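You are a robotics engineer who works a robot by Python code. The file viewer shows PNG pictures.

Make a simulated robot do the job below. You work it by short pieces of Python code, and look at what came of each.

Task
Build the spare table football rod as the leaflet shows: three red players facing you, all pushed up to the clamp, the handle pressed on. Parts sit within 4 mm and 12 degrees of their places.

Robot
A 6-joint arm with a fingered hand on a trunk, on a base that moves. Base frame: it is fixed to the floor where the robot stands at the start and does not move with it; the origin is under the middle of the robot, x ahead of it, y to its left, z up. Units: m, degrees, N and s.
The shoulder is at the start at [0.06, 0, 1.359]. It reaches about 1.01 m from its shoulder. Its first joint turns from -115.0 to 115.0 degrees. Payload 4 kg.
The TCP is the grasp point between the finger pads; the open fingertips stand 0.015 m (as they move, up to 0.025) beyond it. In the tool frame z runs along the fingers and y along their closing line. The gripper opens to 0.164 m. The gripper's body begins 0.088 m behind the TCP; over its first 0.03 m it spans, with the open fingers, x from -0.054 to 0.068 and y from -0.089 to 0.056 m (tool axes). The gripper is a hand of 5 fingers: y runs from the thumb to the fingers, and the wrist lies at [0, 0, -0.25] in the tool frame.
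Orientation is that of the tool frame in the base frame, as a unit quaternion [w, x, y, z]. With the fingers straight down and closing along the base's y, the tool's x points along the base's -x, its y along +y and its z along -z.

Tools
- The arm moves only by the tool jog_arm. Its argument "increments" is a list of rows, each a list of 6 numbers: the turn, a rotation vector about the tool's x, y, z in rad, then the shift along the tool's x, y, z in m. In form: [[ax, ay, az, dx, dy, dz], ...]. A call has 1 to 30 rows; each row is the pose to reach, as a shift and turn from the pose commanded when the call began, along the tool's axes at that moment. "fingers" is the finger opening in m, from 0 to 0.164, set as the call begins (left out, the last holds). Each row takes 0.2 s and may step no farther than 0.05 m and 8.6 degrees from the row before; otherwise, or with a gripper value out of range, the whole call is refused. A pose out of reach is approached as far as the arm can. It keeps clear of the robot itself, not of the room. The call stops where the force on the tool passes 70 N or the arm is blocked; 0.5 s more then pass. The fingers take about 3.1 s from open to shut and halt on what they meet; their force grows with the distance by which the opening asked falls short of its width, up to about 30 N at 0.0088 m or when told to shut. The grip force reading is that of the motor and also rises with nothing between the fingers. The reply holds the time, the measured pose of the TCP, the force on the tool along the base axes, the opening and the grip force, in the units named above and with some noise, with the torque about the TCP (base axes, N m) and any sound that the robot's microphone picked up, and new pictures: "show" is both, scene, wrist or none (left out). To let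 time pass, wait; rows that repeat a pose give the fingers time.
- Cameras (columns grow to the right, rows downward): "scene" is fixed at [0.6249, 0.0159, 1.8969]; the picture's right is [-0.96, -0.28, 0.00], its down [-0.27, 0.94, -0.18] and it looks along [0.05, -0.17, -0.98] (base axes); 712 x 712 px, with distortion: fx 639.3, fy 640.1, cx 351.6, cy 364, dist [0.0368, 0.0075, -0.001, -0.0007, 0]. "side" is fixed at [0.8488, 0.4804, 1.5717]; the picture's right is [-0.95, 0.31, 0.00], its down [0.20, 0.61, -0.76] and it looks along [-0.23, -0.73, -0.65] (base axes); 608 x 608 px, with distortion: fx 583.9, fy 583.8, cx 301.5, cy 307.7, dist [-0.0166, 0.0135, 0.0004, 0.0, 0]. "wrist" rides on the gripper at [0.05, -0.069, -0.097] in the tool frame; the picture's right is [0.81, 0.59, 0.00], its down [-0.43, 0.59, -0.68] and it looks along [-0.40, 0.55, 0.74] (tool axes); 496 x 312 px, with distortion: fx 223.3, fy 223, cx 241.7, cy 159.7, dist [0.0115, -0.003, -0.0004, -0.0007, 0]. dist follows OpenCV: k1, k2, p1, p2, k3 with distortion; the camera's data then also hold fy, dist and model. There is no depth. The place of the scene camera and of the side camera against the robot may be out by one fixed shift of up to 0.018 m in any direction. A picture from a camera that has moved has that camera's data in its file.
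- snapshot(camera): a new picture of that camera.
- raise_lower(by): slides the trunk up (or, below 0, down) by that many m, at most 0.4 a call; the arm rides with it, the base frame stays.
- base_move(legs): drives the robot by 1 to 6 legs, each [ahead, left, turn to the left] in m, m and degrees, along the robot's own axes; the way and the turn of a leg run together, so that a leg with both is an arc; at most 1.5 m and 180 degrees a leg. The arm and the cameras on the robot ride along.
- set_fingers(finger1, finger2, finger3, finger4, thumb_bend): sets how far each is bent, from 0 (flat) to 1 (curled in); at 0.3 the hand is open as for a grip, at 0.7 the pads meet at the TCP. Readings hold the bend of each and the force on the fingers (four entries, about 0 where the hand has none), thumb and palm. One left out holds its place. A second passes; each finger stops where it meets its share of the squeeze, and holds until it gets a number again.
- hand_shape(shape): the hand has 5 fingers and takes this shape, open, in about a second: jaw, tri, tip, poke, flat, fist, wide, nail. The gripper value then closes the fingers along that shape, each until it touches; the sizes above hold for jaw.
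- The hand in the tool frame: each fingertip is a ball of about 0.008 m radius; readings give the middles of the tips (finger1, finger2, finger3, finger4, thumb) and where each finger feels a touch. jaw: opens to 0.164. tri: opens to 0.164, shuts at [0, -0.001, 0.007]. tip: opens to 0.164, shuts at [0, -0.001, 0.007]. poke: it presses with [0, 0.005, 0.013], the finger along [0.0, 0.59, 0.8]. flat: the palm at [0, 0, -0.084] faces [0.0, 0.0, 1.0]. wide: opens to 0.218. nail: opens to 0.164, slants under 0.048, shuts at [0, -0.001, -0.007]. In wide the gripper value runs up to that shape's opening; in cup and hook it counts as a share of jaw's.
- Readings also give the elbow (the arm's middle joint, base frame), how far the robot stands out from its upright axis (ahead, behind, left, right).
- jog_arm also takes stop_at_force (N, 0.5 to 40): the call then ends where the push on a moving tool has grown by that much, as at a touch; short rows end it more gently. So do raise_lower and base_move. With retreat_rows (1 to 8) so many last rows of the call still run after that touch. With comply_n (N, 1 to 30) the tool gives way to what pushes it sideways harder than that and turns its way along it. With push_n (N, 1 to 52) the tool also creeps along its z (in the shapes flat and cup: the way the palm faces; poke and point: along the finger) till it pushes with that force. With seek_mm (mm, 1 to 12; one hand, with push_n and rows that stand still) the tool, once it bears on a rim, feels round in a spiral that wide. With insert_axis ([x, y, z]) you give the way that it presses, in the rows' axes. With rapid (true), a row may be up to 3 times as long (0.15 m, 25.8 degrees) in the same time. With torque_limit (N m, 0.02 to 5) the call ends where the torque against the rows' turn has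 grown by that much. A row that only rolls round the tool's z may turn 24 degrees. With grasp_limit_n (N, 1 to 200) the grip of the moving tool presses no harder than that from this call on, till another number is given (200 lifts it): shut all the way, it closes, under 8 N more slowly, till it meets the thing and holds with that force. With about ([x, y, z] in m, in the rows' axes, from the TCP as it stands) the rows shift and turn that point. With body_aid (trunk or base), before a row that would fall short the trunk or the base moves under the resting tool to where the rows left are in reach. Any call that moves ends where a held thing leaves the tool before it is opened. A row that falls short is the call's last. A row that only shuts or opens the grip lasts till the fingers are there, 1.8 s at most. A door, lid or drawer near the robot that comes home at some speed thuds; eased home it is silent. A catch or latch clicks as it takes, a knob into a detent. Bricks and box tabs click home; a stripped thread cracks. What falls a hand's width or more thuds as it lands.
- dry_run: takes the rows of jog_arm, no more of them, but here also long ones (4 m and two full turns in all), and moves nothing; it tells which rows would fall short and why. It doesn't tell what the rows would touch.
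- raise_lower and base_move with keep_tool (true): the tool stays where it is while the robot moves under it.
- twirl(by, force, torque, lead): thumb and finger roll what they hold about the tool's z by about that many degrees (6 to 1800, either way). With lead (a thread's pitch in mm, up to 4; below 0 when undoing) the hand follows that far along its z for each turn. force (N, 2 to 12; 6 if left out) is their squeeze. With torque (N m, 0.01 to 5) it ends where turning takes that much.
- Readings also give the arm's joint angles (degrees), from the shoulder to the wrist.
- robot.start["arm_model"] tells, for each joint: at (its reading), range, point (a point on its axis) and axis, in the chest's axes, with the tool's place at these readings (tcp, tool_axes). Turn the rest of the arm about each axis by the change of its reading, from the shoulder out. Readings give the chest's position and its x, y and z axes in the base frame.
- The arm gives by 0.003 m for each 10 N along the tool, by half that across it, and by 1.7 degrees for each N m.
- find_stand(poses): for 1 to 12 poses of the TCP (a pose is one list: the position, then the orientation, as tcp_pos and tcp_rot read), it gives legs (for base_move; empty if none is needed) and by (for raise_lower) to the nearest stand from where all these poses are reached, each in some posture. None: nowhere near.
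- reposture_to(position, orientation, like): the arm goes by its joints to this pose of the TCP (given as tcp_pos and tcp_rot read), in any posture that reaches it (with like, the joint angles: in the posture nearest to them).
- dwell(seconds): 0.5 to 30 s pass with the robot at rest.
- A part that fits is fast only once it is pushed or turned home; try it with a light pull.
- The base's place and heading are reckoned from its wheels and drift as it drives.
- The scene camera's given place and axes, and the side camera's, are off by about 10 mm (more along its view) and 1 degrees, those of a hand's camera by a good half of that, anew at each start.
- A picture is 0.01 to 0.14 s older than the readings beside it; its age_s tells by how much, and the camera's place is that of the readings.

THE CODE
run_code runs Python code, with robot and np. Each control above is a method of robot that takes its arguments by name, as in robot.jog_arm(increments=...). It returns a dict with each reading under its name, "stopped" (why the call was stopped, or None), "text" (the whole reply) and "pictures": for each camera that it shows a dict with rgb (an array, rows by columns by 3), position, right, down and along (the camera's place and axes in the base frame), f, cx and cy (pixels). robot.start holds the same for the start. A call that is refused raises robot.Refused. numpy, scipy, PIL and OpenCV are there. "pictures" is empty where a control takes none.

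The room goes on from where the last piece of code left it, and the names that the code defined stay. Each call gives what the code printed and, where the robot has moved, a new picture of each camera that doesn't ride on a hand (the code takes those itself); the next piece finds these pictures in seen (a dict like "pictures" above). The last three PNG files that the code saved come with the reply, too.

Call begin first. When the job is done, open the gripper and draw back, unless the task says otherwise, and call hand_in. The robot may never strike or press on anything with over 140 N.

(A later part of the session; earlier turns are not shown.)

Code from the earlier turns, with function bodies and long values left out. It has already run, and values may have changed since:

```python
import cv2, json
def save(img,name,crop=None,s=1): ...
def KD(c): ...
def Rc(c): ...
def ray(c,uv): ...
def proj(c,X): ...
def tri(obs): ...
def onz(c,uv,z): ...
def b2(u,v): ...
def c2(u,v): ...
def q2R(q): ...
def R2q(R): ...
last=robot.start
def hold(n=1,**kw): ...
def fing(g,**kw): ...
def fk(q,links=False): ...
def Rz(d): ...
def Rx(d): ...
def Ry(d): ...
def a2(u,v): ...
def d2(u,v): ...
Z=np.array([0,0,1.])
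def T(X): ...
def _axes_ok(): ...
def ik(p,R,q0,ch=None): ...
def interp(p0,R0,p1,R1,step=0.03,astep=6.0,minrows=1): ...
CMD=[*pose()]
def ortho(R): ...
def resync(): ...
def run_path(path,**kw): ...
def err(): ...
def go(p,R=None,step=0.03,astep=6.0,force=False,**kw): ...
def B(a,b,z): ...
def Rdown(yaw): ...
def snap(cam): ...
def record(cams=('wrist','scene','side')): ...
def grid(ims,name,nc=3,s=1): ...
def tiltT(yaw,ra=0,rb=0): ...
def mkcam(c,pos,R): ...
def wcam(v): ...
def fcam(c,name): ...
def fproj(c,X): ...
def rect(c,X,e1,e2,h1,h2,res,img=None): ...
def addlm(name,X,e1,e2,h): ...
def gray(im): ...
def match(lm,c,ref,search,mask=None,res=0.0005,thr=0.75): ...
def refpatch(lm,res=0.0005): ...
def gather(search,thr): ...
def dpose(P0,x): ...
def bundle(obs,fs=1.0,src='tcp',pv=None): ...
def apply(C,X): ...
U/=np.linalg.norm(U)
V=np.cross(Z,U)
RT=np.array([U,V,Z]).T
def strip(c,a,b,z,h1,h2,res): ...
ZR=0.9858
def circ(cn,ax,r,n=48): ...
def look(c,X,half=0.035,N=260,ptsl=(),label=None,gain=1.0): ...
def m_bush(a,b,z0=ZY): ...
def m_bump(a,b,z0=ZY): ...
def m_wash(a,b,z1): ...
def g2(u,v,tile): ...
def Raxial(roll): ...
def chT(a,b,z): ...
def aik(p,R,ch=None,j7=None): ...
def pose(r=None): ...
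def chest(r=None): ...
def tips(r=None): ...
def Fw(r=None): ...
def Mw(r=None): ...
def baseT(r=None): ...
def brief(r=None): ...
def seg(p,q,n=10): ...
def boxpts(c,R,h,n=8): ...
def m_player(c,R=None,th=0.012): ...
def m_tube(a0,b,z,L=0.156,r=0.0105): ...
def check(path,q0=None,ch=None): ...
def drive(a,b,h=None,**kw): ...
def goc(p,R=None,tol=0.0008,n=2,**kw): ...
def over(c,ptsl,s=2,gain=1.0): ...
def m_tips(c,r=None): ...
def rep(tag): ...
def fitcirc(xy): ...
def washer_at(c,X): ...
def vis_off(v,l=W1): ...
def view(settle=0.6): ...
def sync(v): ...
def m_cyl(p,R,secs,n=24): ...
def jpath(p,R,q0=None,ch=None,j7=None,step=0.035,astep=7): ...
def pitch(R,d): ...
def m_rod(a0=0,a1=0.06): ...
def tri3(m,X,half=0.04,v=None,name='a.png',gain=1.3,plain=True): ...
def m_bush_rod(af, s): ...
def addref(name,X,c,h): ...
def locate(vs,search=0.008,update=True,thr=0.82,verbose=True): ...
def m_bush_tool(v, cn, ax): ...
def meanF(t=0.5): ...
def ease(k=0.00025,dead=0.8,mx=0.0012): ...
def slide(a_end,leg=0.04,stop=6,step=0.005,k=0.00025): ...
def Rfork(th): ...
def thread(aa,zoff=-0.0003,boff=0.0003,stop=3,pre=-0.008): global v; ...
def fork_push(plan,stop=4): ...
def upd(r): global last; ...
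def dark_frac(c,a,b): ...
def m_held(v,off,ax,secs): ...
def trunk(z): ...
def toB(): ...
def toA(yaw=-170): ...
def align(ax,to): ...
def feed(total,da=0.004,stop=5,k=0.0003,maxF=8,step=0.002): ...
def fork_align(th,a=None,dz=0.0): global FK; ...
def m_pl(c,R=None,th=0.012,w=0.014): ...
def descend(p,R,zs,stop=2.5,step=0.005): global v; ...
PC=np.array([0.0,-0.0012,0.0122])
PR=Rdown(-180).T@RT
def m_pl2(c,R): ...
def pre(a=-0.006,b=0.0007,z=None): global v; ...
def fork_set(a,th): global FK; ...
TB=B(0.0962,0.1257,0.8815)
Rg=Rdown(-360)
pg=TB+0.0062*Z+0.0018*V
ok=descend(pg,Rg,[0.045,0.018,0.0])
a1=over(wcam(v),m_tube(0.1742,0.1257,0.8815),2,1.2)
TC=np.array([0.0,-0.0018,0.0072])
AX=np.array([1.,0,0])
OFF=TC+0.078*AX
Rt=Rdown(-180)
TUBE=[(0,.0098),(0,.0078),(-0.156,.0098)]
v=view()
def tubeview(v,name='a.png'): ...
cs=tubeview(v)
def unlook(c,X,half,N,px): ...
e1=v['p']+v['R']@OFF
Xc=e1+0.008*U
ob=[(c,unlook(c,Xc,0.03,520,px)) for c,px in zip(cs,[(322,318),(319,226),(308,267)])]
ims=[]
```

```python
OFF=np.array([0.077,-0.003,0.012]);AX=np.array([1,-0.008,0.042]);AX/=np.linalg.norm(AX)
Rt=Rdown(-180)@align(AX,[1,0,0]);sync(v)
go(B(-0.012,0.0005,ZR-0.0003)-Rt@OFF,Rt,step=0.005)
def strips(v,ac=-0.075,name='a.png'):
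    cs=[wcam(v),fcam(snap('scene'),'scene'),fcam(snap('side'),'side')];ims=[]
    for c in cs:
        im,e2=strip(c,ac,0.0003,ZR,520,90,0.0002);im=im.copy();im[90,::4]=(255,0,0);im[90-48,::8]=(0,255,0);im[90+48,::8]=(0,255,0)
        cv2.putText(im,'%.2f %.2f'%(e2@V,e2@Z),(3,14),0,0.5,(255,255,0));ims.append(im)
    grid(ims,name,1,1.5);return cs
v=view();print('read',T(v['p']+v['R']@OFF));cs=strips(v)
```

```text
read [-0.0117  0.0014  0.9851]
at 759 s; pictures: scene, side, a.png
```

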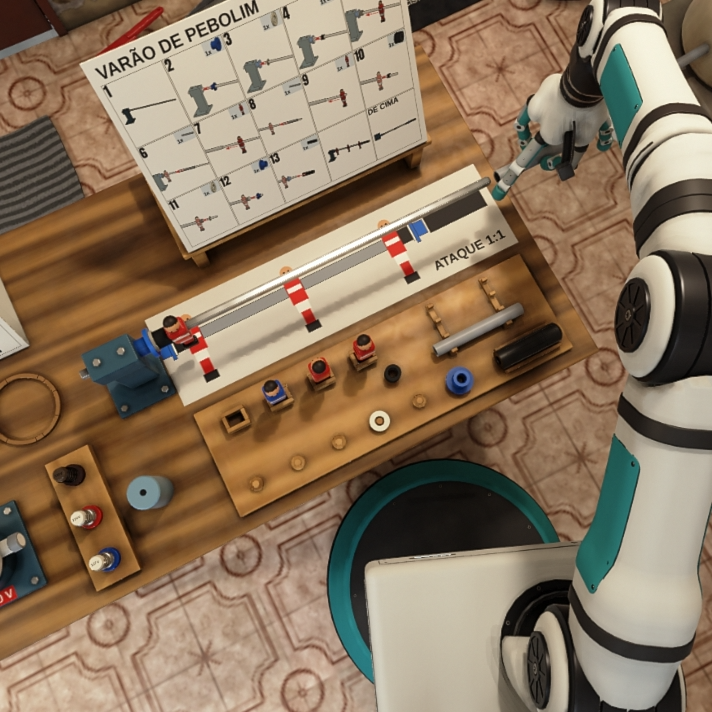

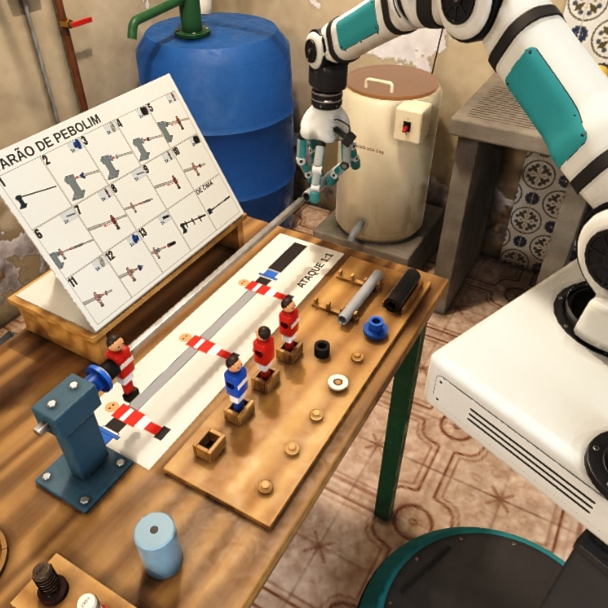

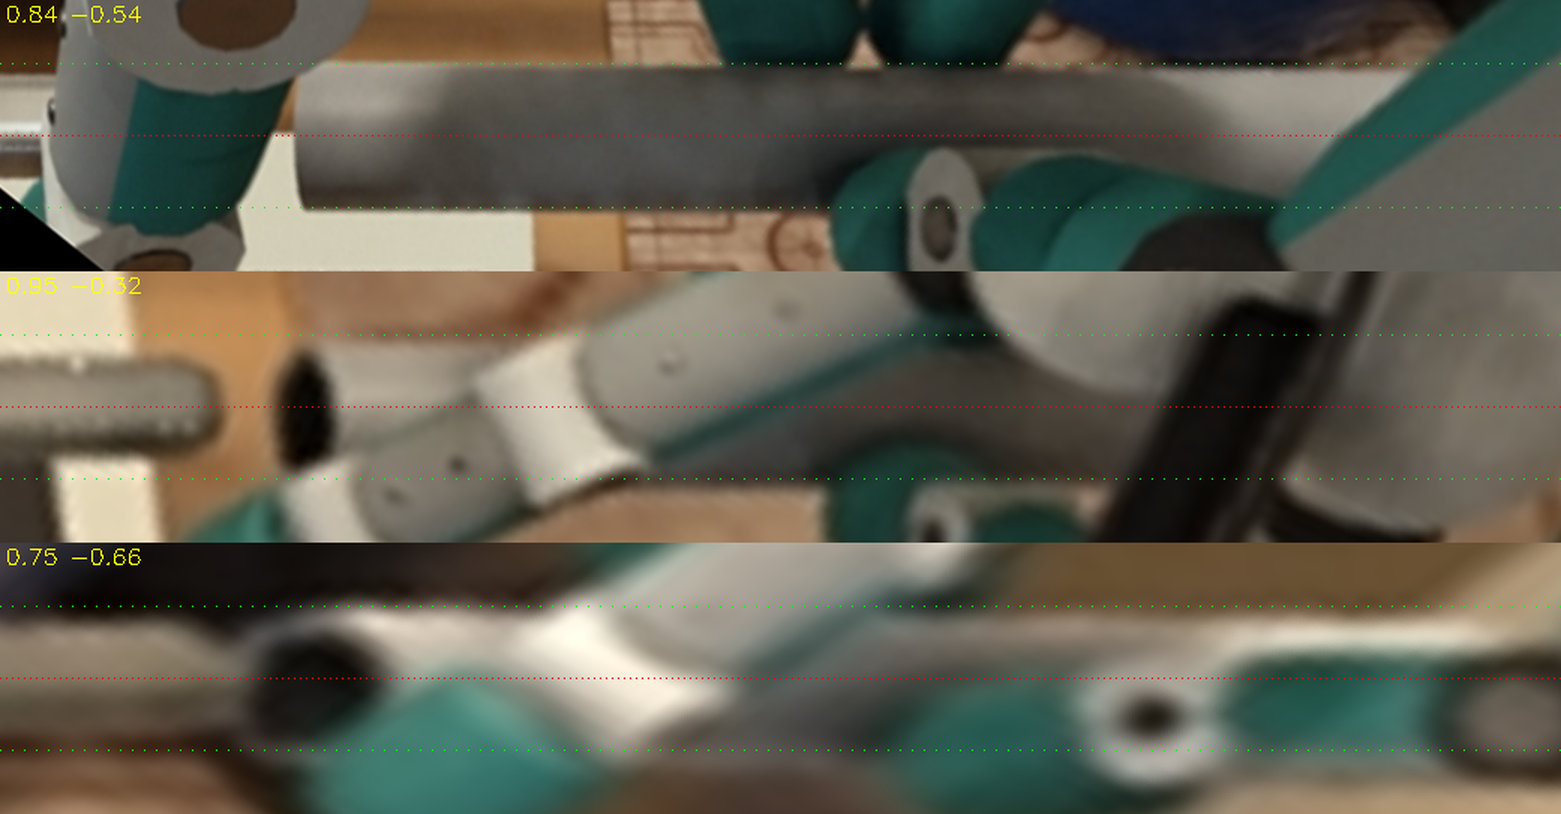

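```python
go(CMD[0]+0.001*Z+0.006*U-0.0003*V,step=0.003)
ok=feed(0.024,0.004,stop=3,k=0.00035)
if ok: ok=feed(0.04,0.01,stop=4,k=0.00035,step=0.003)
if ok: ok=feed(0.12,0.03,stop=5,k=0.0003,step=0.005)
brief();v=view();save(v['wrist']['rgb'],'a.png',None,2)
```

```text
F0 [-0.1 -0.2 -0.3] F [-0.7  0.2 -1.3] M [-0.04  0.02 -0.02] at [-0.0024  0.0015  0.9867]
F0 [ 0.2 -0.3 -0.3] F [ 0.3 -0.5  0.1] M [-0.01  0.02  0.01] at [0.0023 0.0009 0.9846]
F0 [-0.1 -0.2 -0. ] F [-0.2 -0.7 -0.2] M [-0.04  0.02  0.01] at [0.0067 0.0009 0.9862]
F0 [-0.1 -0.2  0. ] F [-0.5 -0.1 -1.2] M [ 0.02 -0.01  0.  ] at [0.0106 0.0017 0.9851]
F0 [ 0.2 -0.1  0. ] F [-0.6  0.1 -0.3] M [ 0.   -0.01  0.03] at [ 0.0148 -0.0001  0.9845]
F0 [-0.2  0.   0.1] F [ 0.5 -0.3  0.2] M [ 0.   -0.01 -0.05] at [0.019  0.0018 0.9846]
F0 [ 0.2 -0.1  0. ] F [ 0.2 -0.8  0.4] M [-0.02  0.01 -0.01] at [0.0278 0.0014 0.9842]
F0 [-0.5 -0.5 -0.3] F [-0.8 -1.   1.2] M [-0.    0.04 -0.04] at [0.0398 0.0008 0.984 ]
F0 [-0.7 -1.1  0.3] F [-2.8 -1.   2.9] M [-0.03  0.01 -0.02] at [0.0478 0.0011 0.9862]
F0 [-3.1 -1.5  2.4] F [-3.3  0.3  2.8] M [ 0.02  0.04 -0.03] at [0.0585 0.0001 0.9871]
F0 [-2.2 -0.2  2.5] F [-1.8 -0.1  2.6] M [-0.01 -0.01  0.  ] at [0.0887 0.0003 0.9884]
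F0 [-1.9 -0.   3. ] F [-0.7  1.1  1.2] M [ 0.02 -0.02 -0.07] at [0.1188 0.0004 0.9872]
F0 [-1.1  1.   1.7] F [-1.5  0.9  4.1] M [0.02 0.01 0.01] at [0.1493 0.0007 0.9874]
F0 [-1.6  0.4  3. ] F [-0.4  1.  -0.1] M [ 0.   -0.03 -0.03] at [0.1802 0.0006 0.9871]
t 784.7 T [ 0.1027 -0.0022  0.9959] F [-0.4  1.  -0.1] M [ 0.   -0.03 -0.03] gap 0.0174 grip 8.0 ff [0.1, 4.4, 2.1, 0.0, 8.1, 0.0] stop None
at 785 s; pictures: scene, side, a.png
```

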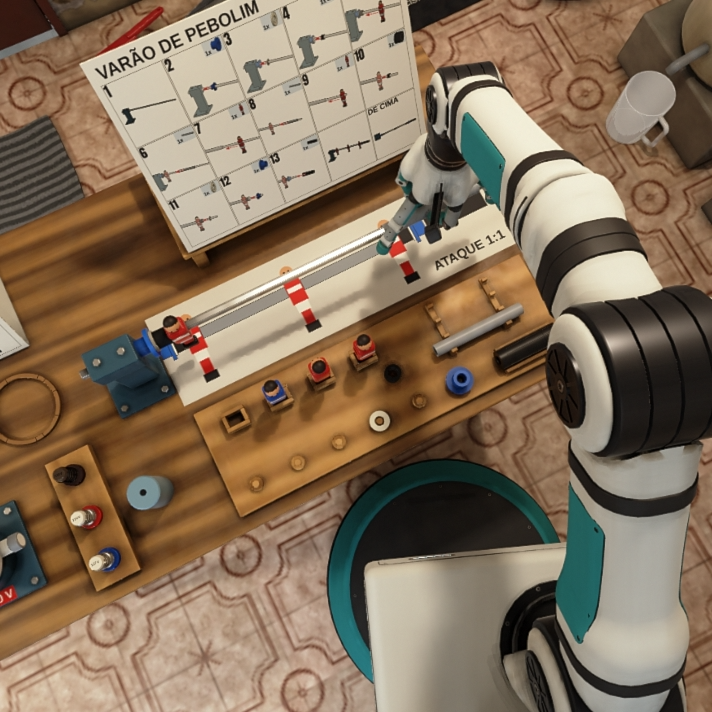

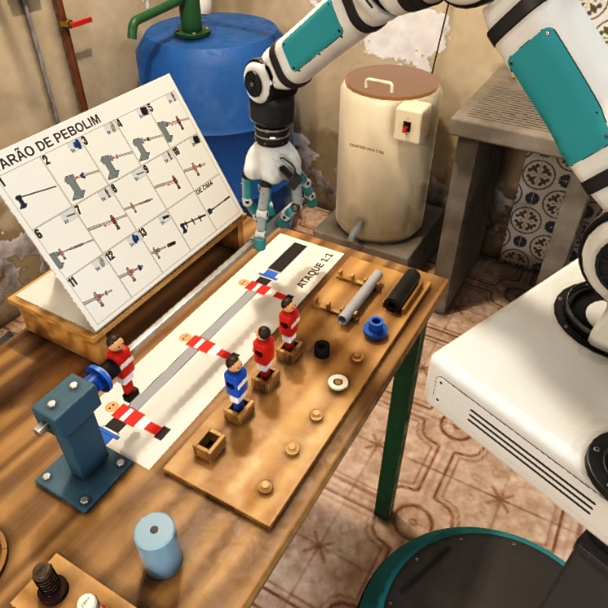

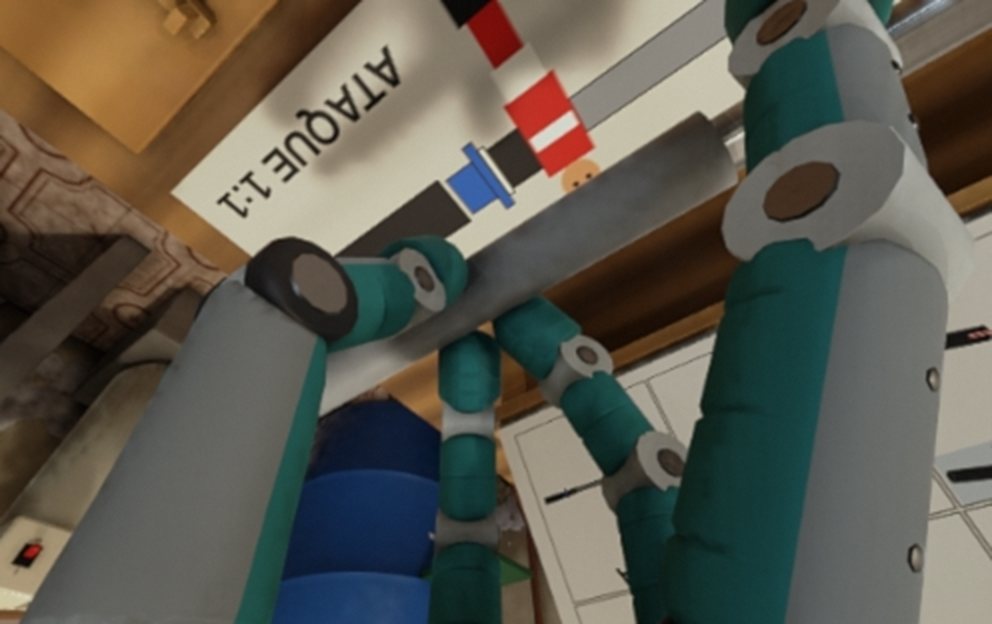

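```python
def lead(): p,R=pose();return T(p+R@OFF)[0]
def home(a_exp,stop=4):
    d,f=ease();r=go(CMD[0]+d+(a_exp+0.006-lead())*U,step=0.0015,stop_at_force=stop);f2=meanF();print('home: lead',lead(),'expected',a_exp,'F',f.round(1),f2.round(1));return r
locate([v],update=False);sync(v)
ok=feed(0.485-lead(),0.045,stop=5,k=0.0003,step=0.005)
if ok: home(0.501)
print(np.array([T(t) for t in tips()]),last['finger forces'])
v=view();locate([v],update=False);print(T(v['p']+v['R']@OFF))
cp=B(0.515,0.0003,ZR-0.0005);cs=tri3(m_pl2(cp,RT)+[circ(B(0.501,0,ZR),U,.0098,20)],cp-0.015*U,half=0.06,v=v,name='b.png',gain=1.3)
```

```text
loc OK n [26] inl 24 med 0.22 shift [0.2 0.6] deg 0.02 pv [[0.0, 0.1, 0.0]]
F0 [-0.1  2.3  0.5] F [-0.8 -0.1  0.9] M [ 0.01  0.   -0.03] at [0.2253 0.0016 0.9873]
F0 [-0.4 -1.   0.1] F [ 0.1 -0.5  0. ] M [ 0.02 -0.01  0.  ] at [0.2707 0.002  0.9883]
F0 [-0.3 -0.1 -0.2] F [0.1 2.  1.8] M [ 0.03  0.03 -0.03] at [0.3155 0.0028 0.9893]
F0 [0.1 2.  0.8] F [ 0.4 -0.6  0.6] M [-0.04  0.01 -0.02] at [0.3588 0.0002 0.9889]
STOPPED stopped in row 9: the force on the tool changed by as much as was asked; the commanded pose now lies on the row's line, as far along as the tool got
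F0 [-0.5 -1.7  1.1] F [1.6 1.1 0.1] M [0.01 0.   0.02] at [0.3946 0.0006 0.9884]
F0 [1.4 2.2 3. ] F [-1.5  1.6  3.3] M [0.05 0.01 0.  ] at [0.4378 0.0022 0.9897]
F0 [-2.   1.1  3.6] F [-0.3 -0.8  0.5] M [-0.01 -0.03  0.01] at [0.4818 0.0028 0.9914]
STOPPED stopped in row 16: the force on the tool changed by as much as was asked; the commanded pose now lies on the row's line, as far along as the tool got
home: lead 0.5020271254815373 expected 0.501 F [ 0.2 -0.4  1.1] [-1.2  1.2  3.8]
[[ 0.5219  0.028   1.0053]
 [ 0.4317 -0.0136  0.9955]
 [ 0.4169 -0.0136  0.9954]
 [ 0.3278  0.0294  0.9961]
 [ 0.4252  0.0102  0.9963]] [0.1, 2.8, 1.7, 0.0, 4.7, 0.1]
loc OK n [25] inl 24 med 0.11 shift [0.3 0.6] deg 0.06 pv [[0.0, 0.1, 0.1]]
[0.502  0.0019 0.9918]
at 811 s; pictures: scene, side, b.png
```

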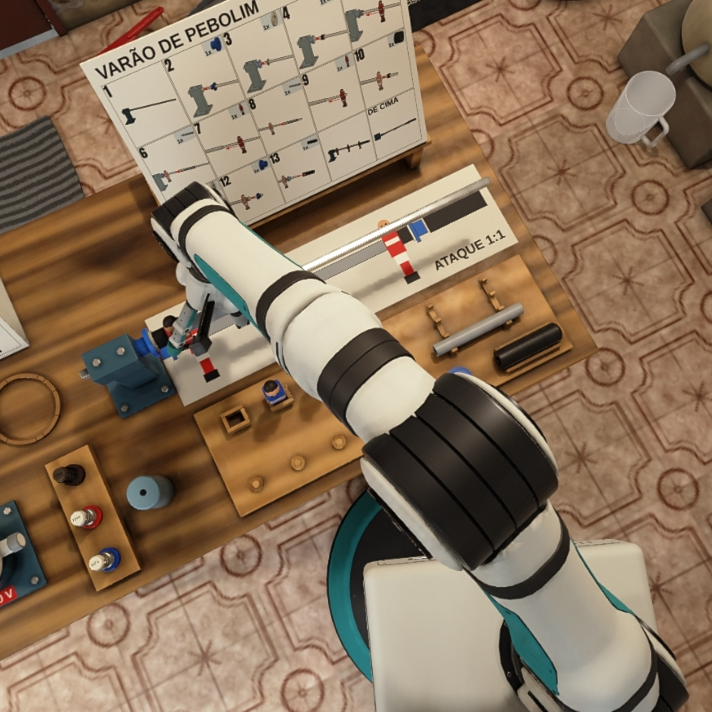

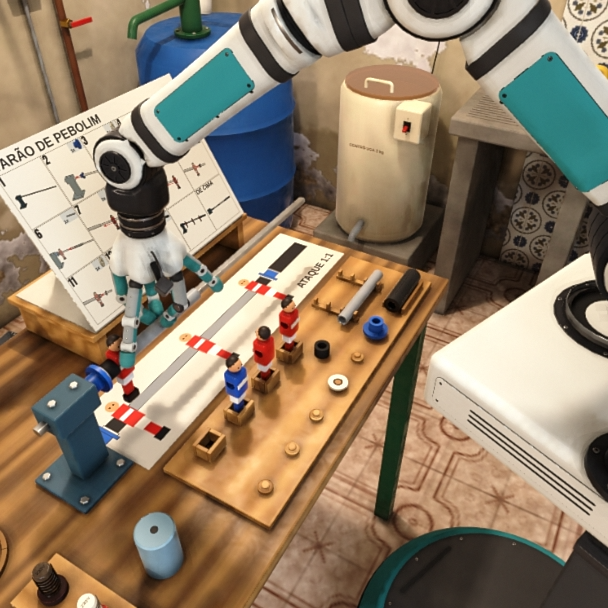

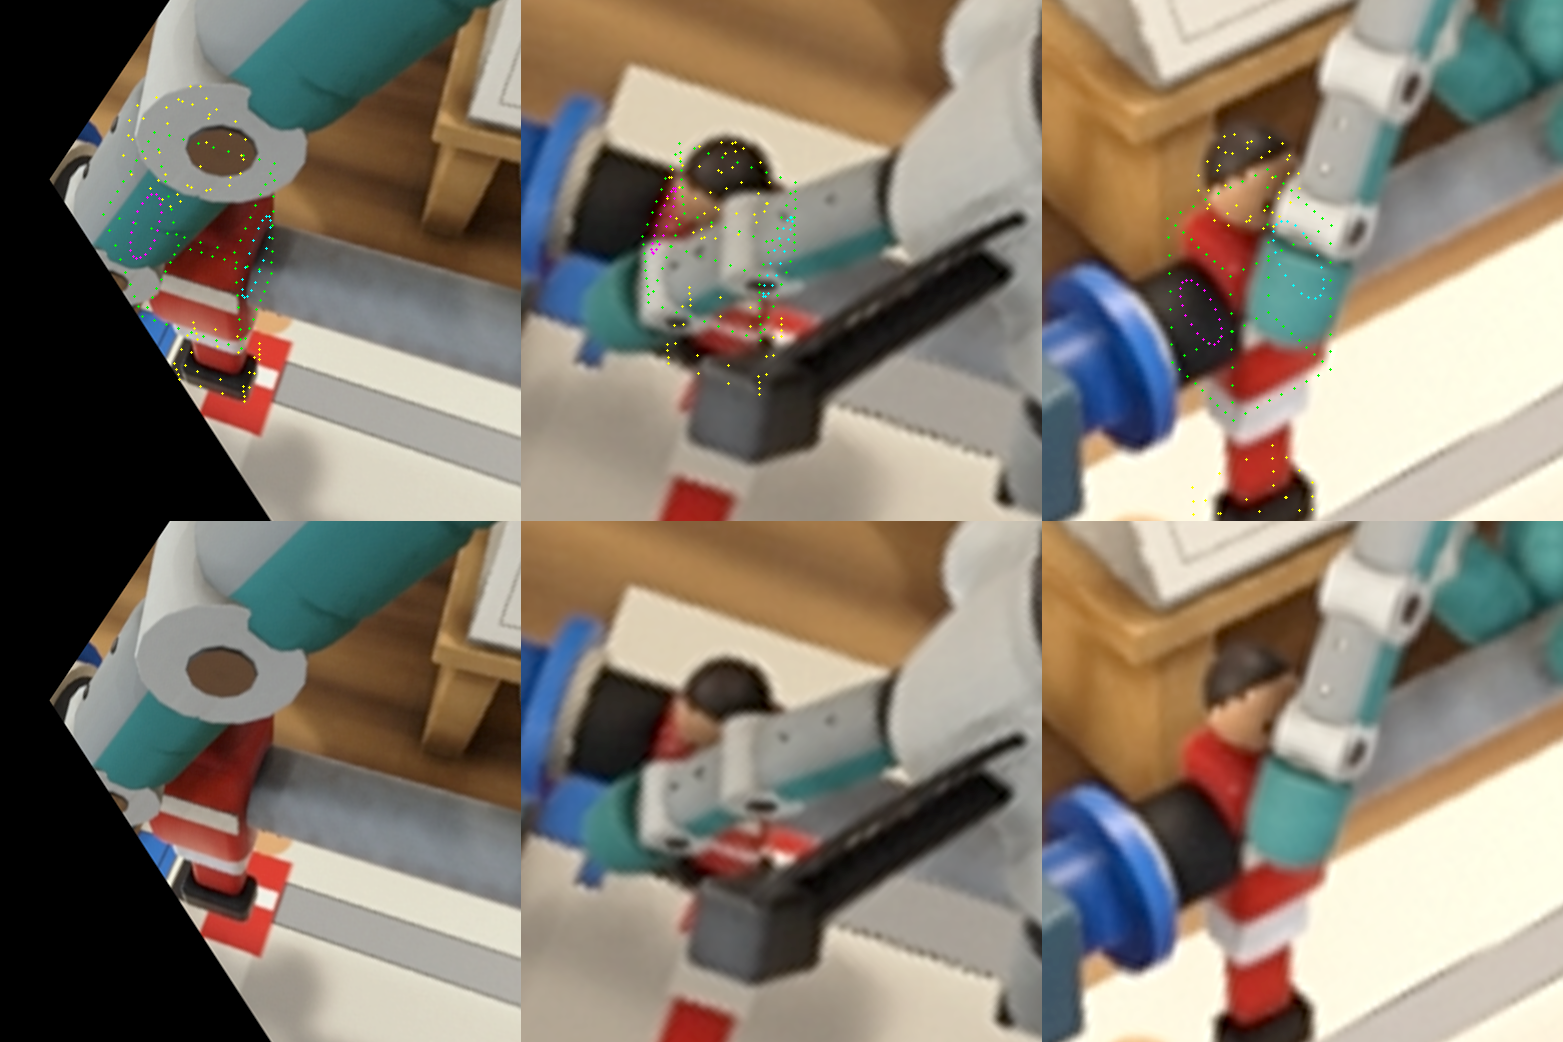

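```python
sync(v);fing(0.056);hold(3);go(CMD[0]+0.03*Z+0.002*V,step=0.01);go(CMD[0]+0.07*Z-0.03*U)
go(B(0.25,0.16,1.09),Rdown(-160));v1=view();locate([v1]);sync(v1)
c3=B(0.2805,0.1345,0.9395)
go(c3+0.1*Z,Rdown(-180));v=view();locate([v],update=False);sync(v)
sd=fcam(snap('side'),'side');cs=[wcam(v1),wcam(v),sd]
grid([look(k,c3,0.05,520,m_pl(c3),gain=1.4) for k in cs],'a.png',3)
im,_=strip(wcam(v1),0.45,0,ZR,520,130,0.00025);save(im,'b.png',None,1.4)
```

```text
loc OK n [44] inl 44 med 0.09 shift [-0.   0.2] deg 0.1 pv [[-0.0, 0.0, -0.0]]
loc OK n [49] inl 49 med 0.1 shift [-0.3  1.1] deg -0.05 pv [[-0.0, 0.1, 0.3]]
at 821 s; pictures: scene, side, a.png, b.png
```

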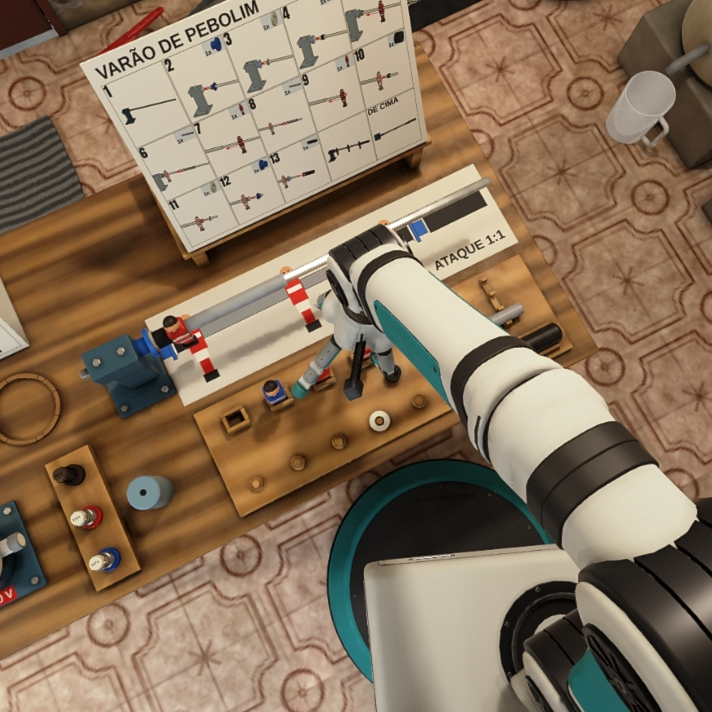

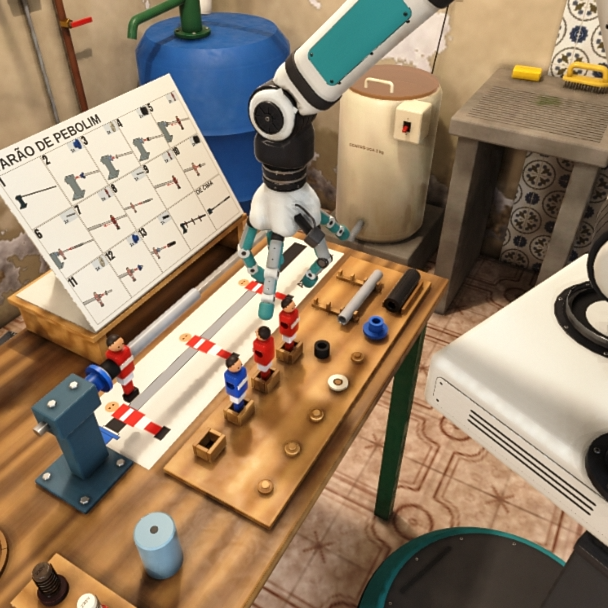

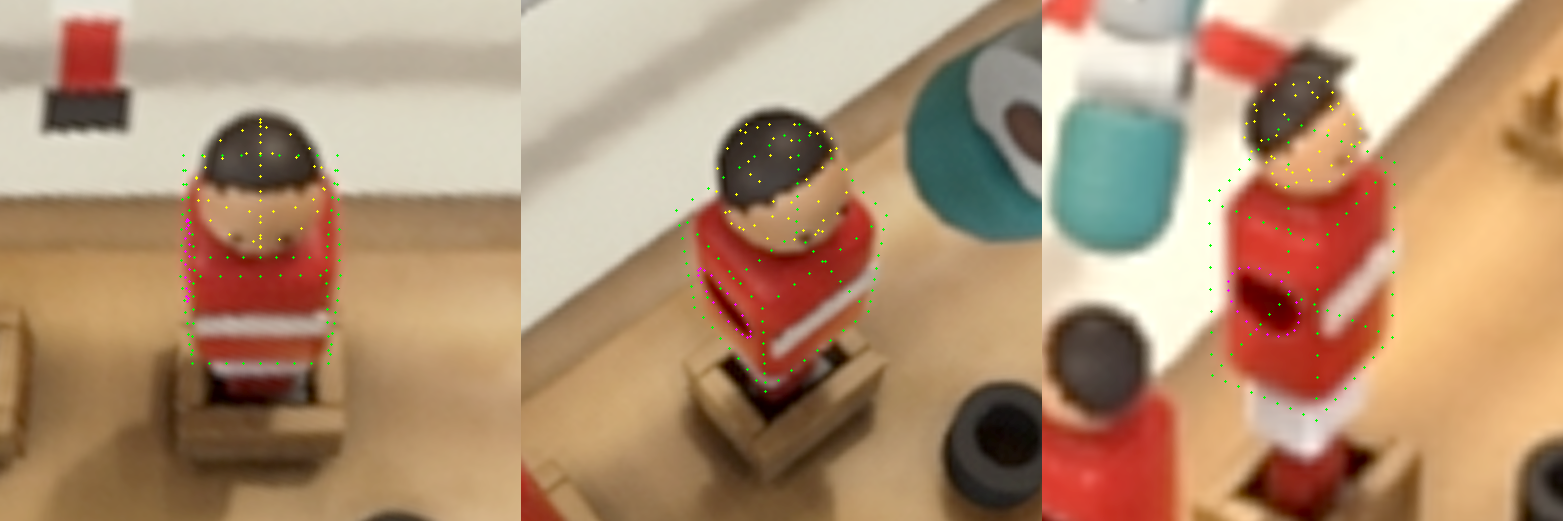

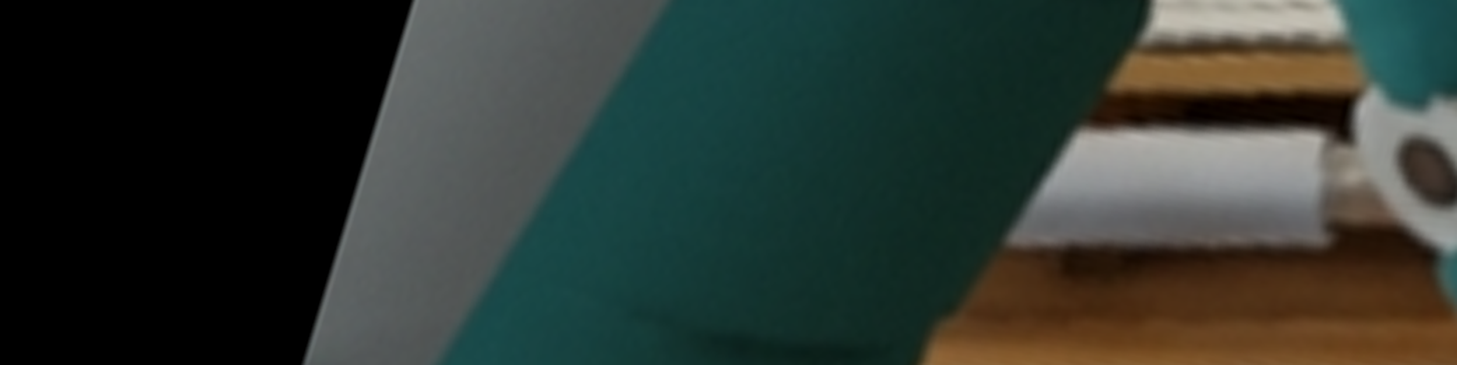

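```python
def grip_player(c,yaw):
    global v
    Rg=Rdown(yaw);pg=c+0.0155*Z+0.002*Rg[:,1]
    if not descend(pg,Rg,[0.05,0.02,0.0]): return False
    a1=over(wcam(v),m_pl(c),1.6,1.2)
    e=pg-v['p']
    if np.linalg.norm(e)>0.0008: go(pg,Rg)
    fing(0.036);hold(3)
    hold(8,fingers=0.0,grasp_limit_n=7.5);hold(4);brief();print(np.array(last['fingertips']),last.get('touch'))
    v=view();locate([v],update=False);sync(v);print(T(v['p']),v['R'].T@(c-v['p']))
    grid([a1,over(wcam(v),m_pl(c),1.6,1.2)],'c.png',2)
    return last['finger_gap']>0.015
def carry_player(zc):
    global v,PC,PR,OFF,Rt
    r=go(CMD[0]+0.035*Z,step=0.005,stop_at_force=4);brief();assert not r['stopped']
    p=T(CMD[0]);go(B(p[0],p[1],1.105),step=0.02)
    PC=np.array([0.0,-0.0012,zc]);PR=Rdown(-180).T@RT;OFF=PC+PR@[0.014,0,0];Rt=RT@PR.T
def line_player():
    global v
    go(B(0.12,0.07,1.11),Rt);v=view();locate([v]);sync(v)
    go(B(-0.04,0.0,1.10),Rt);go(B(-0.022,0.0002,ZR)-Rt@OFF,Rt,step=0.015);brief()
    v=view();print('read',T(v['p']+v['R']@OFF));locate([v],update=False);print('vis',T(v['p']+v['R']@OFF))
    cp=v['p']+v['R']@PC;tri3(m_pl2(cp,v['R']@PR)+m_rod(),cp-0.012*Z+0.01*U,half=0.065,v=v)
if grip_player(c3,-180):
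    carry_player(v['R'][:,2]@(c3-v['p'])-0.0025);print(PC);line_player()
```

```text
0.05 [0.2785 0.1336 1.0038] [0.0, 0.0, 0.0, 0.0, 0.0, 0.1]
0.02 [0.2807 0.1314 0.9757] [0.0, 0.0, 0.1, 0.0, 0.0, 0.1]
0.0 [0.2799 0.134  0.9544] [0.0, 0.0, 0.0, 0.0, 0.1, 0.0]
t 834.7 T [0.2794 0.133  0.9551] F [0.4 0.6 0.6] M [ 0.01 -0.02  0.01] gap 0.025 grip 7.4 ff [0.0, 4.6, 3.6, 0.0, 8.2, 0.0] stop None
[[ 0.0951 -0.031   0.0024]
 [ 0.0123  0.0156  0.0052]
 [-0.0122  0.0157  0.0056]
 [-0.0893 -0.0287  0.0044]
 [-0.0003 -0.0216  0.0066]] [None, [0.011, 0.0101, 0.0058], [-0.0119, 0.0092, 0.0059], None, [0.0003, -0.0143, 0.0062]]
loc OK n [22] inl 22 med 0.11 shift [ 0.5 -0.3] deg 0.0 pv [[0.1, -0.0, 0.4]]
[0.2801 0.1325 0.9556] [ 0.0004 -0.0021  0.0161]
t 837.4 T [0.2806 0.1301 0.9906] F [-0.5  0.5 -0.5] M [-0.02  0.04  0.  ] gap 0.0251 grip 7.9 ff [0.0, 4.6, 3.6, 0.0, 8.2, 0.0] stop None
[ 0.     -0.0012  0.0136]
loc OK n [32] inl 31 med 0.11 shift [ 0.4 -0.5] deg -0.07 pv [[0.0, -0.0, 0.2]]
t 845.0 T [-0.0383 -0.0021  0.9974] F [-0.5 -0.4 -0.9] M [-0.01  0.03 -0.01] gap 0.0245 grip 7.2 ff [0.0, 4.6, 3.8, 0.0, 8.7, 0.0] stop None
read [-0.0251 -0.0015  0.9838]
loc REJECTED n [3] inl 1 med 0.87 shift [0.1 1.3] deg 0.07 pv [[0.0, 0.1, -0.4]]
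vis [-0.0251 -0.0015  0.9838]
at 846 s; pictures: scene, side, c.png, a.png
```

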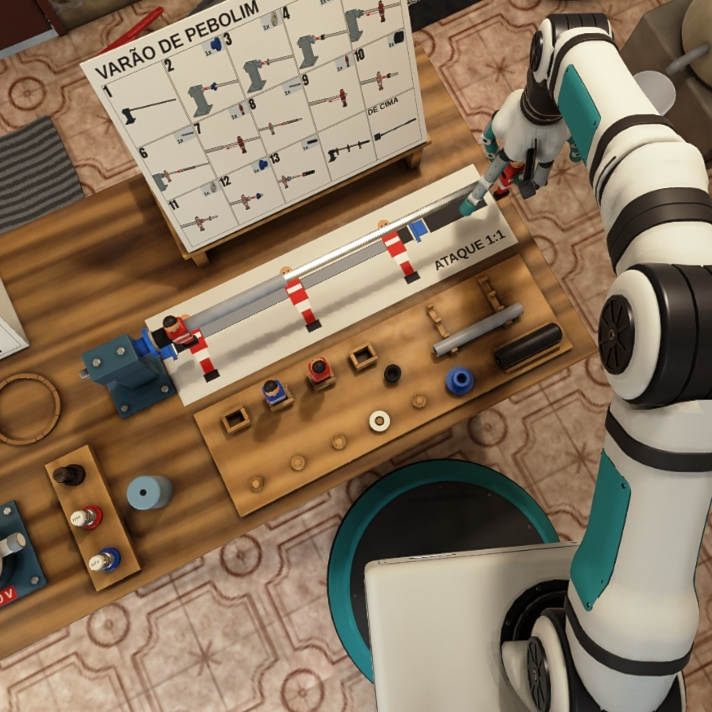

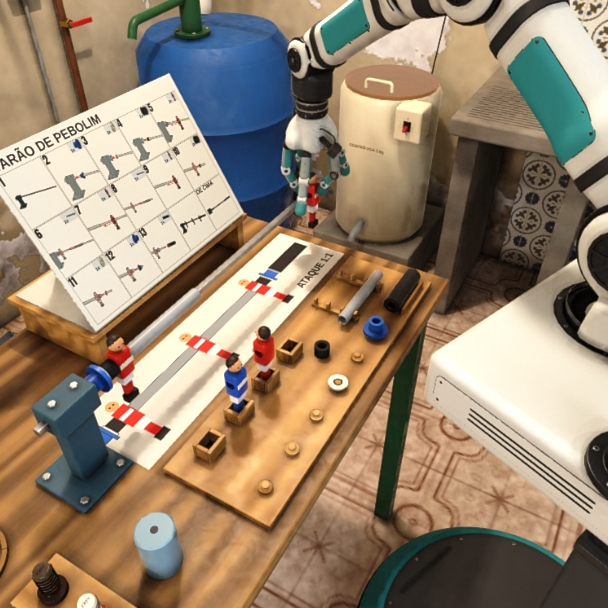

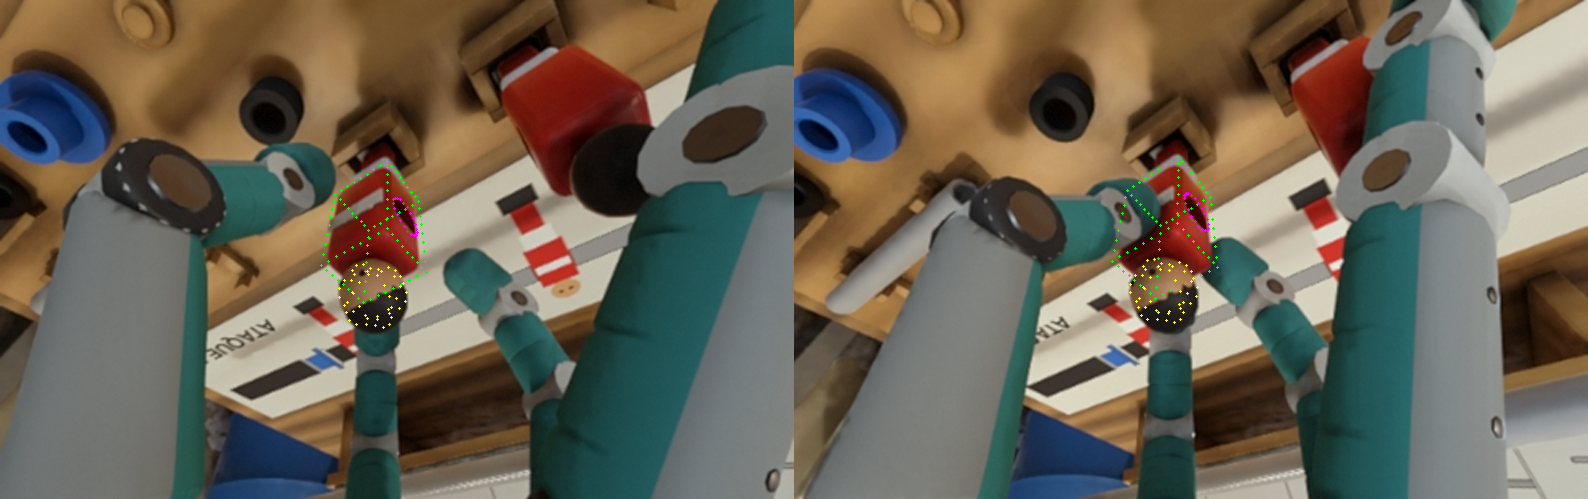

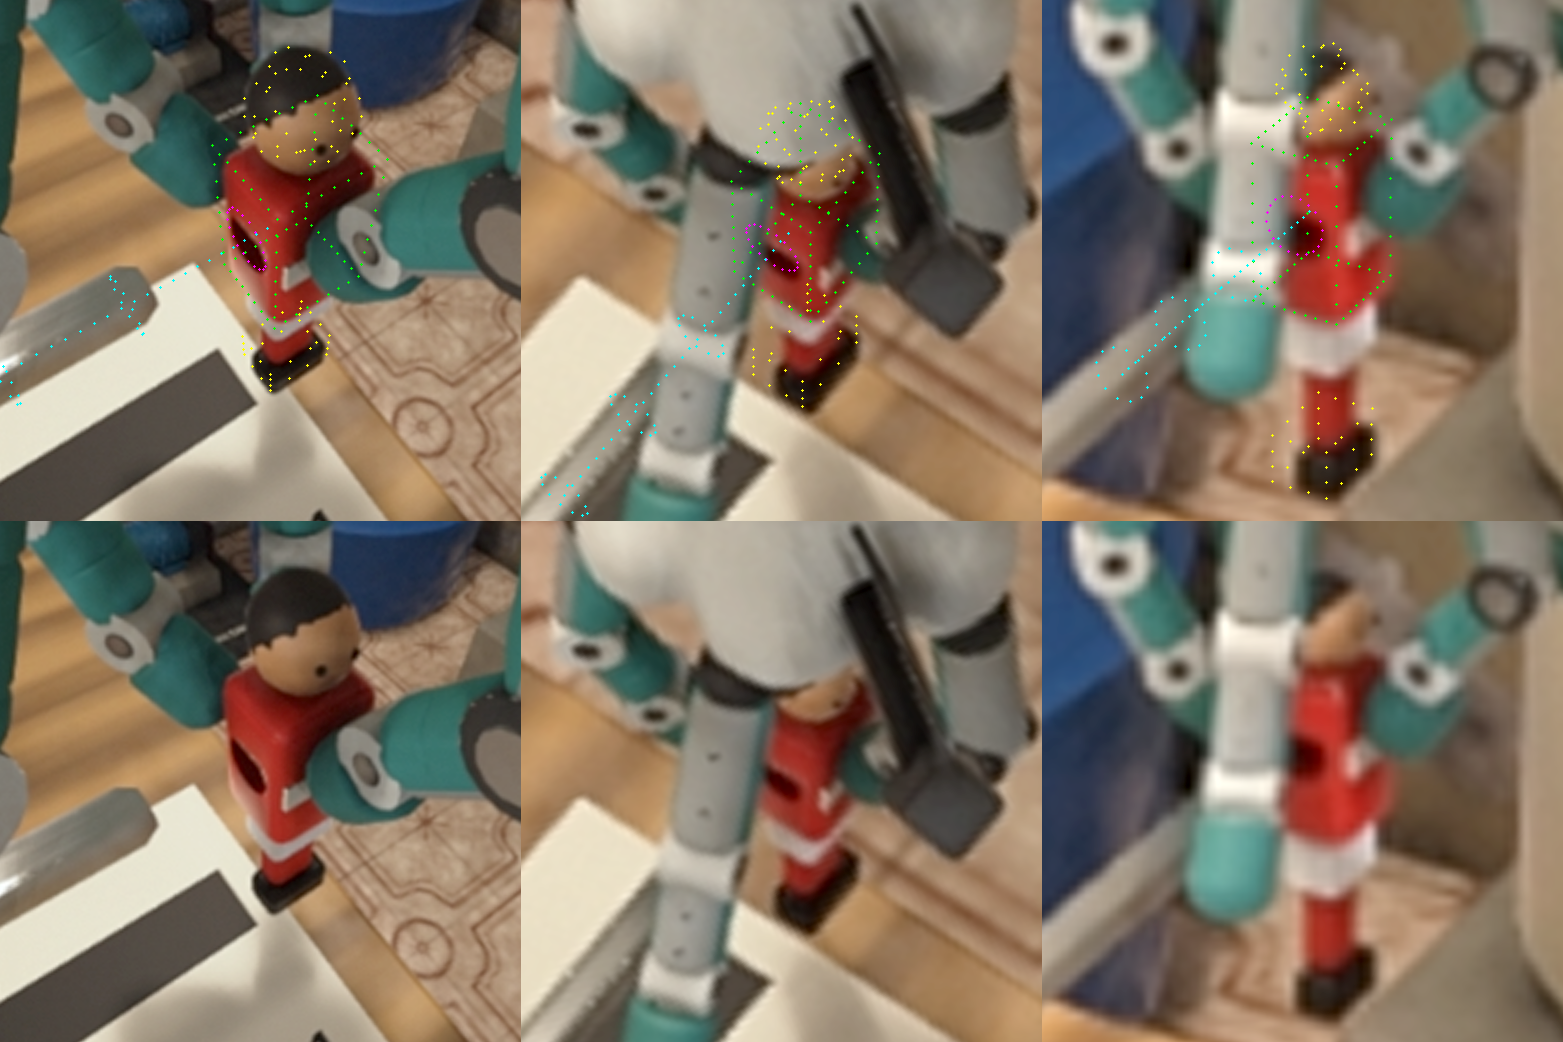

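```python
import inspect
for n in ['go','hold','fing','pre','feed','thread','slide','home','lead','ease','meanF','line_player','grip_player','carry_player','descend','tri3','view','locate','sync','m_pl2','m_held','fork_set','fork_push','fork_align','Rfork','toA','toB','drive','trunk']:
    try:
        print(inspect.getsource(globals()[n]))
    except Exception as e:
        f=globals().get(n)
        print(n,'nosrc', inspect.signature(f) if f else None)
print(brief() if 'brief' in globals() else '')
```

```text
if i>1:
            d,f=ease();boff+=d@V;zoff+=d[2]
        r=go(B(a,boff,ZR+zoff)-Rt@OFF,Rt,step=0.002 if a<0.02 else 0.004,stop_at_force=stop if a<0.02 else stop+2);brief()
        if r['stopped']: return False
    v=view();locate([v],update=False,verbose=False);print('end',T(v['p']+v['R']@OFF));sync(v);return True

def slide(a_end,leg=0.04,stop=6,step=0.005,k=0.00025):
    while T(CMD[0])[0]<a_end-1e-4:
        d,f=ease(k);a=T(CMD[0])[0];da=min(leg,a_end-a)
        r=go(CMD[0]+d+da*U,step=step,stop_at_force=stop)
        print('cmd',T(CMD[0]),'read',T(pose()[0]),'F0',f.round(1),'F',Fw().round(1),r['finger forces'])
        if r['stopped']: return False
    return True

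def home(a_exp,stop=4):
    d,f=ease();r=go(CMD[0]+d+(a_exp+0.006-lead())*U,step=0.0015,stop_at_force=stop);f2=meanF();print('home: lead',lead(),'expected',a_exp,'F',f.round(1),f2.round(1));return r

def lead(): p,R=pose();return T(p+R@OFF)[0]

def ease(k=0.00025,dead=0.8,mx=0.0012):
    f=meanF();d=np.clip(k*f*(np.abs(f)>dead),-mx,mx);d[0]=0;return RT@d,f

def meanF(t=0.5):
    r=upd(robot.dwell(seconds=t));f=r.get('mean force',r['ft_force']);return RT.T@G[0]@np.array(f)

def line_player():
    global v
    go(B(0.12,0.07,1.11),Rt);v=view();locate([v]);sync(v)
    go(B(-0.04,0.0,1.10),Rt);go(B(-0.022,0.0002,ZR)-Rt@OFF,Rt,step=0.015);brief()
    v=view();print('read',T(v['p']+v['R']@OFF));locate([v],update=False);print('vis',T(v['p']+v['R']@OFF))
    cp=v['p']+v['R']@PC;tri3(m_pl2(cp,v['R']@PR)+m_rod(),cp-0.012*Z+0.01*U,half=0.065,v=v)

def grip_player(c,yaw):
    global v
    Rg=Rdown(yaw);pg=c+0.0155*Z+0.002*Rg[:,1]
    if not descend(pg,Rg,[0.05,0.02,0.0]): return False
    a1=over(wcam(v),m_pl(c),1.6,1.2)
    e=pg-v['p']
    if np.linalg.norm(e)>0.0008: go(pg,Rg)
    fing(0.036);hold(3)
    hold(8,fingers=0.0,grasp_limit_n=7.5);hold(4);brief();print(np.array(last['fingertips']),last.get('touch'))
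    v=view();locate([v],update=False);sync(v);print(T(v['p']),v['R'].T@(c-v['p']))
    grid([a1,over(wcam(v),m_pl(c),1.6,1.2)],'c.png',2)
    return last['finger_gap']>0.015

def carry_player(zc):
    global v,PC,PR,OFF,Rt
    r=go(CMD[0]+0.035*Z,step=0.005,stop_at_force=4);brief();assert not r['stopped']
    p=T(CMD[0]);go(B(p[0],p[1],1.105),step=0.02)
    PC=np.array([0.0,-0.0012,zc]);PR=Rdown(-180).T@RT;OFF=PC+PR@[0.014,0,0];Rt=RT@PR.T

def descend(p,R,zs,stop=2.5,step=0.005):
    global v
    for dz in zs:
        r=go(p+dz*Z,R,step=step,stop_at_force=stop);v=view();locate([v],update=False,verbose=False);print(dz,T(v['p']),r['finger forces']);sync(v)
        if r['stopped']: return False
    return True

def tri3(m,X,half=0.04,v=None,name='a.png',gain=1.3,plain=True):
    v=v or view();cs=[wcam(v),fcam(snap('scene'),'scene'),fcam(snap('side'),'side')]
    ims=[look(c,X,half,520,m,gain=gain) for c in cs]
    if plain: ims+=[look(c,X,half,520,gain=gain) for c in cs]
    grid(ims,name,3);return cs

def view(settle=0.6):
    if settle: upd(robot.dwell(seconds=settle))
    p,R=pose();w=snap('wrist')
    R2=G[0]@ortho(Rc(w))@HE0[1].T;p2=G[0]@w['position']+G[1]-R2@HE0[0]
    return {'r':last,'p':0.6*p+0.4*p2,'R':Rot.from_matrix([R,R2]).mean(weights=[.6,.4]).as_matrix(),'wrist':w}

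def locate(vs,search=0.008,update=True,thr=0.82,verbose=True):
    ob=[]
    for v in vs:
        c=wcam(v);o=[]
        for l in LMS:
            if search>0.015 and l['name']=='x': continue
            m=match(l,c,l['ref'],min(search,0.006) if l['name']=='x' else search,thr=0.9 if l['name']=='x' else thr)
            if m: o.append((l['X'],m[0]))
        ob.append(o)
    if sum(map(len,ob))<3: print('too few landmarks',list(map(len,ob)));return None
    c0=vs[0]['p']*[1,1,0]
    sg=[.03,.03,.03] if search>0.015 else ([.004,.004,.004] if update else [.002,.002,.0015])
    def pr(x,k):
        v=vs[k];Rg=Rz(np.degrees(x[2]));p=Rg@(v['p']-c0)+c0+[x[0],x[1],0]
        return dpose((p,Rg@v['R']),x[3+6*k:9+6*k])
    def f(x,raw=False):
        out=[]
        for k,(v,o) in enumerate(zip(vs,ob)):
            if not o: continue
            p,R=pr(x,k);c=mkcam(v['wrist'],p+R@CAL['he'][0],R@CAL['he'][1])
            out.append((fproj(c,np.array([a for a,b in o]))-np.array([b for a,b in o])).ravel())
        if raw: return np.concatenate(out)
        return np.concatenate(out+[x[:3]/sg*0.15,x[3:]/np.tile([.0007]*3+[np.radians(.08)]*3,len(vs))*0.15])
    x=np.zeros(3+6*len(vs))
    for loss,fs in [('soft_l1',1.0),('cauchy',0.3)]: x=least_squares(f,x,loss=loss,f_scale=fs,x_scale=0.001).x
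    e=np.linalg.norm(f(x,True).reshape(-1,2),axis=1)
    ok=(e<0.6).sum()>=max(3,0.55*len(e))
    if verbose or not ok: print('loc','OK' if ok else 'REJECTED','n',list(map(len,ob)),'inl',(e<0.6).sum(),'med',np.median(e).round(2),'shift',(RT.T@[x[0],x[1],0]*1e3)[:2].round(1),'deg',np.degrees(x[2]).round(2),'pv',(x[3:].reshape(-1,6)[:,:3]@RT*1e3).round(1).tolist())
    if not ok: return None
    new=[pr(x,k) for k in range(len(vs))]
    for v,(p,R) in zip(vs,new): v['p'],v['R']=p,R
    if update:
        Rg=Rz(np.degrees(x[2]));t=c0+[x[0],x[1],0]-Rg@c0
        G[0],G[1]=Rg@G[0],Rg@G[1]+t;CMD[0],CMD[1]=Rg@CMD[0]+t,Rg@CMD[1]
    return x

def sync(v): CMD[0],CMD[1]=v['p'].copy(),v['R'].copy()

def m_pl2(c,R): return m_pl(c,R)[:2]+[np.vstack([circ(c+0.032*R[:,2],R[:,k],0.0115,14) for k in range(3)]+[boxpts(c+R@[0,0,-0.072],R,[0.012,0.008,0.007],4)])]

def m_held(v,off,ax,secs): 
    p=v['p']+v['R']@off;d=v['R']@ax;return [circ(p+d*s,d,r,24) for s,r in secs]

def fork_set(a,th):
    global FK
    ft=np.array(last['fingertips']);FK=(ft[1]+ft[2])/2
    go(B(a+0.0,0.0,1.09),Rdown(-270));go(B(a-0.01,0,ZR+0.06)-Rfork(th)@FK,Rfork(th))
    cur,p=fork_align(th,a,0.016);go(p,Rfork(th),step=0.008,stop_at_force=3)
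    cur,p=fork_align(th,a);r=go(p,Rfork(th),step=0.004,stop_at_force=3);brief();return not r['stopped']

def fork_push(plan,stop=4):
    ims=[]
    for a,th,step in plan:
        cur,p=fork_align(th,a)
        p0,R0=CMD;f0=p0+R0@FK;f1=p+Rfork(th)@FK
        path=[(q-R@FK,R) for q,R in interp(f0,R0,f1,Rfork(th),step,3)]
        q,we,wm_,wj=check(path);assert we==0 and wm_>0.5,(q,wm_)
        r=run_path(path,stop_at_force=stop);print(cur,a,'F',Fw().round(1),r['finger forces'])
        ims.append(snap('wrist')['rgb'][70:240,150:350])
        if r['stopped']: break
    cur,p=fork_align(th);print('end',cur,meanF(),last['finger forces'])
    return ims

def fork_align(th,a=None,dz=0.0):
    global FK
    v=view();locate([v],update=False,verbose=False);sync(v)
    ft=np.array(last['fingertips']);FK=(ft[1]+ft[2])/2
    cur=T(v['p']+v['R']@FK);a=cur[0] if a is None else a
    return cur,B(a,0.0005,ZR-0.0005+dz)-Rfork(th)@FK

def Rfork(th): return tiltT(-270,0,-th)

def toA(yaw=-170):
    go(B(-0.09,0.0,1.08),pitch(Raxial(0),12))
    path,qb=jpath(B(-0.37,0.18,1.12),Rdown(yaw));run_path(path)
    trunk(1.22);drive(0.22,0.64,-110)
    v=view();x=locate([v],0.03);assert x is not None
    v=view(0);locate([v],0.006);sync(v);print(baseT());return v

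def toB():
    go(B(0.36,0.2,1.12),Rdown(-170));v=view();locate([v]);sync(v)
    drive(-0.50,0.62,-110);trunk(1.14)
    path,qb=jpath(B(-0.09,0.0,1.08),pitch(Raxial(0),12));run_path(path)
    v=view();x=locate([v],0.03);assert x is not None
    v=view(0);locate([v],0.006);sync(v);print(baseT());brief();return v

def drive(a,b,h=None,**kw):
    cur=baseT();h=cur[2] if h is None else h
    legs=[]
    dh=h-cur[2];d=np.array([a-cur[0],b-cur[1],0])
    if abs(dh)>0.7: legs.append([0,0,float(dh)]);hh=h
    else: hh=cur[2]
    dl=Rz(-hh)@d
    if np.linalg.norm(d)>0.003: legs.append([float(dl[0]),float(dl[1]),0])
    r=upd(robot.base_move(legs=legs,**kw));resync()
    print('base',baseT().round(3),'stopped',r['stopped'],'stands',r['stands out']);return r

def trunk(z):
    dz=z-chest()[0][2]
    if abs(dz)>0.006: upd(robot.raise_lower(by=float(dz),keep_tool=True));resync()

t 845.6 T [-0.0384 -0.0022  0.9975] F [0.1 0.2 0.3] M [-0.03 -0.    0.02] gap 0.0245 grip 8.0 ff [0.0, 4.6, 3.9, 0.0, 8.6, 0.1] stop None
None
at 846 s; pictures: none, as the robot has not moved
```

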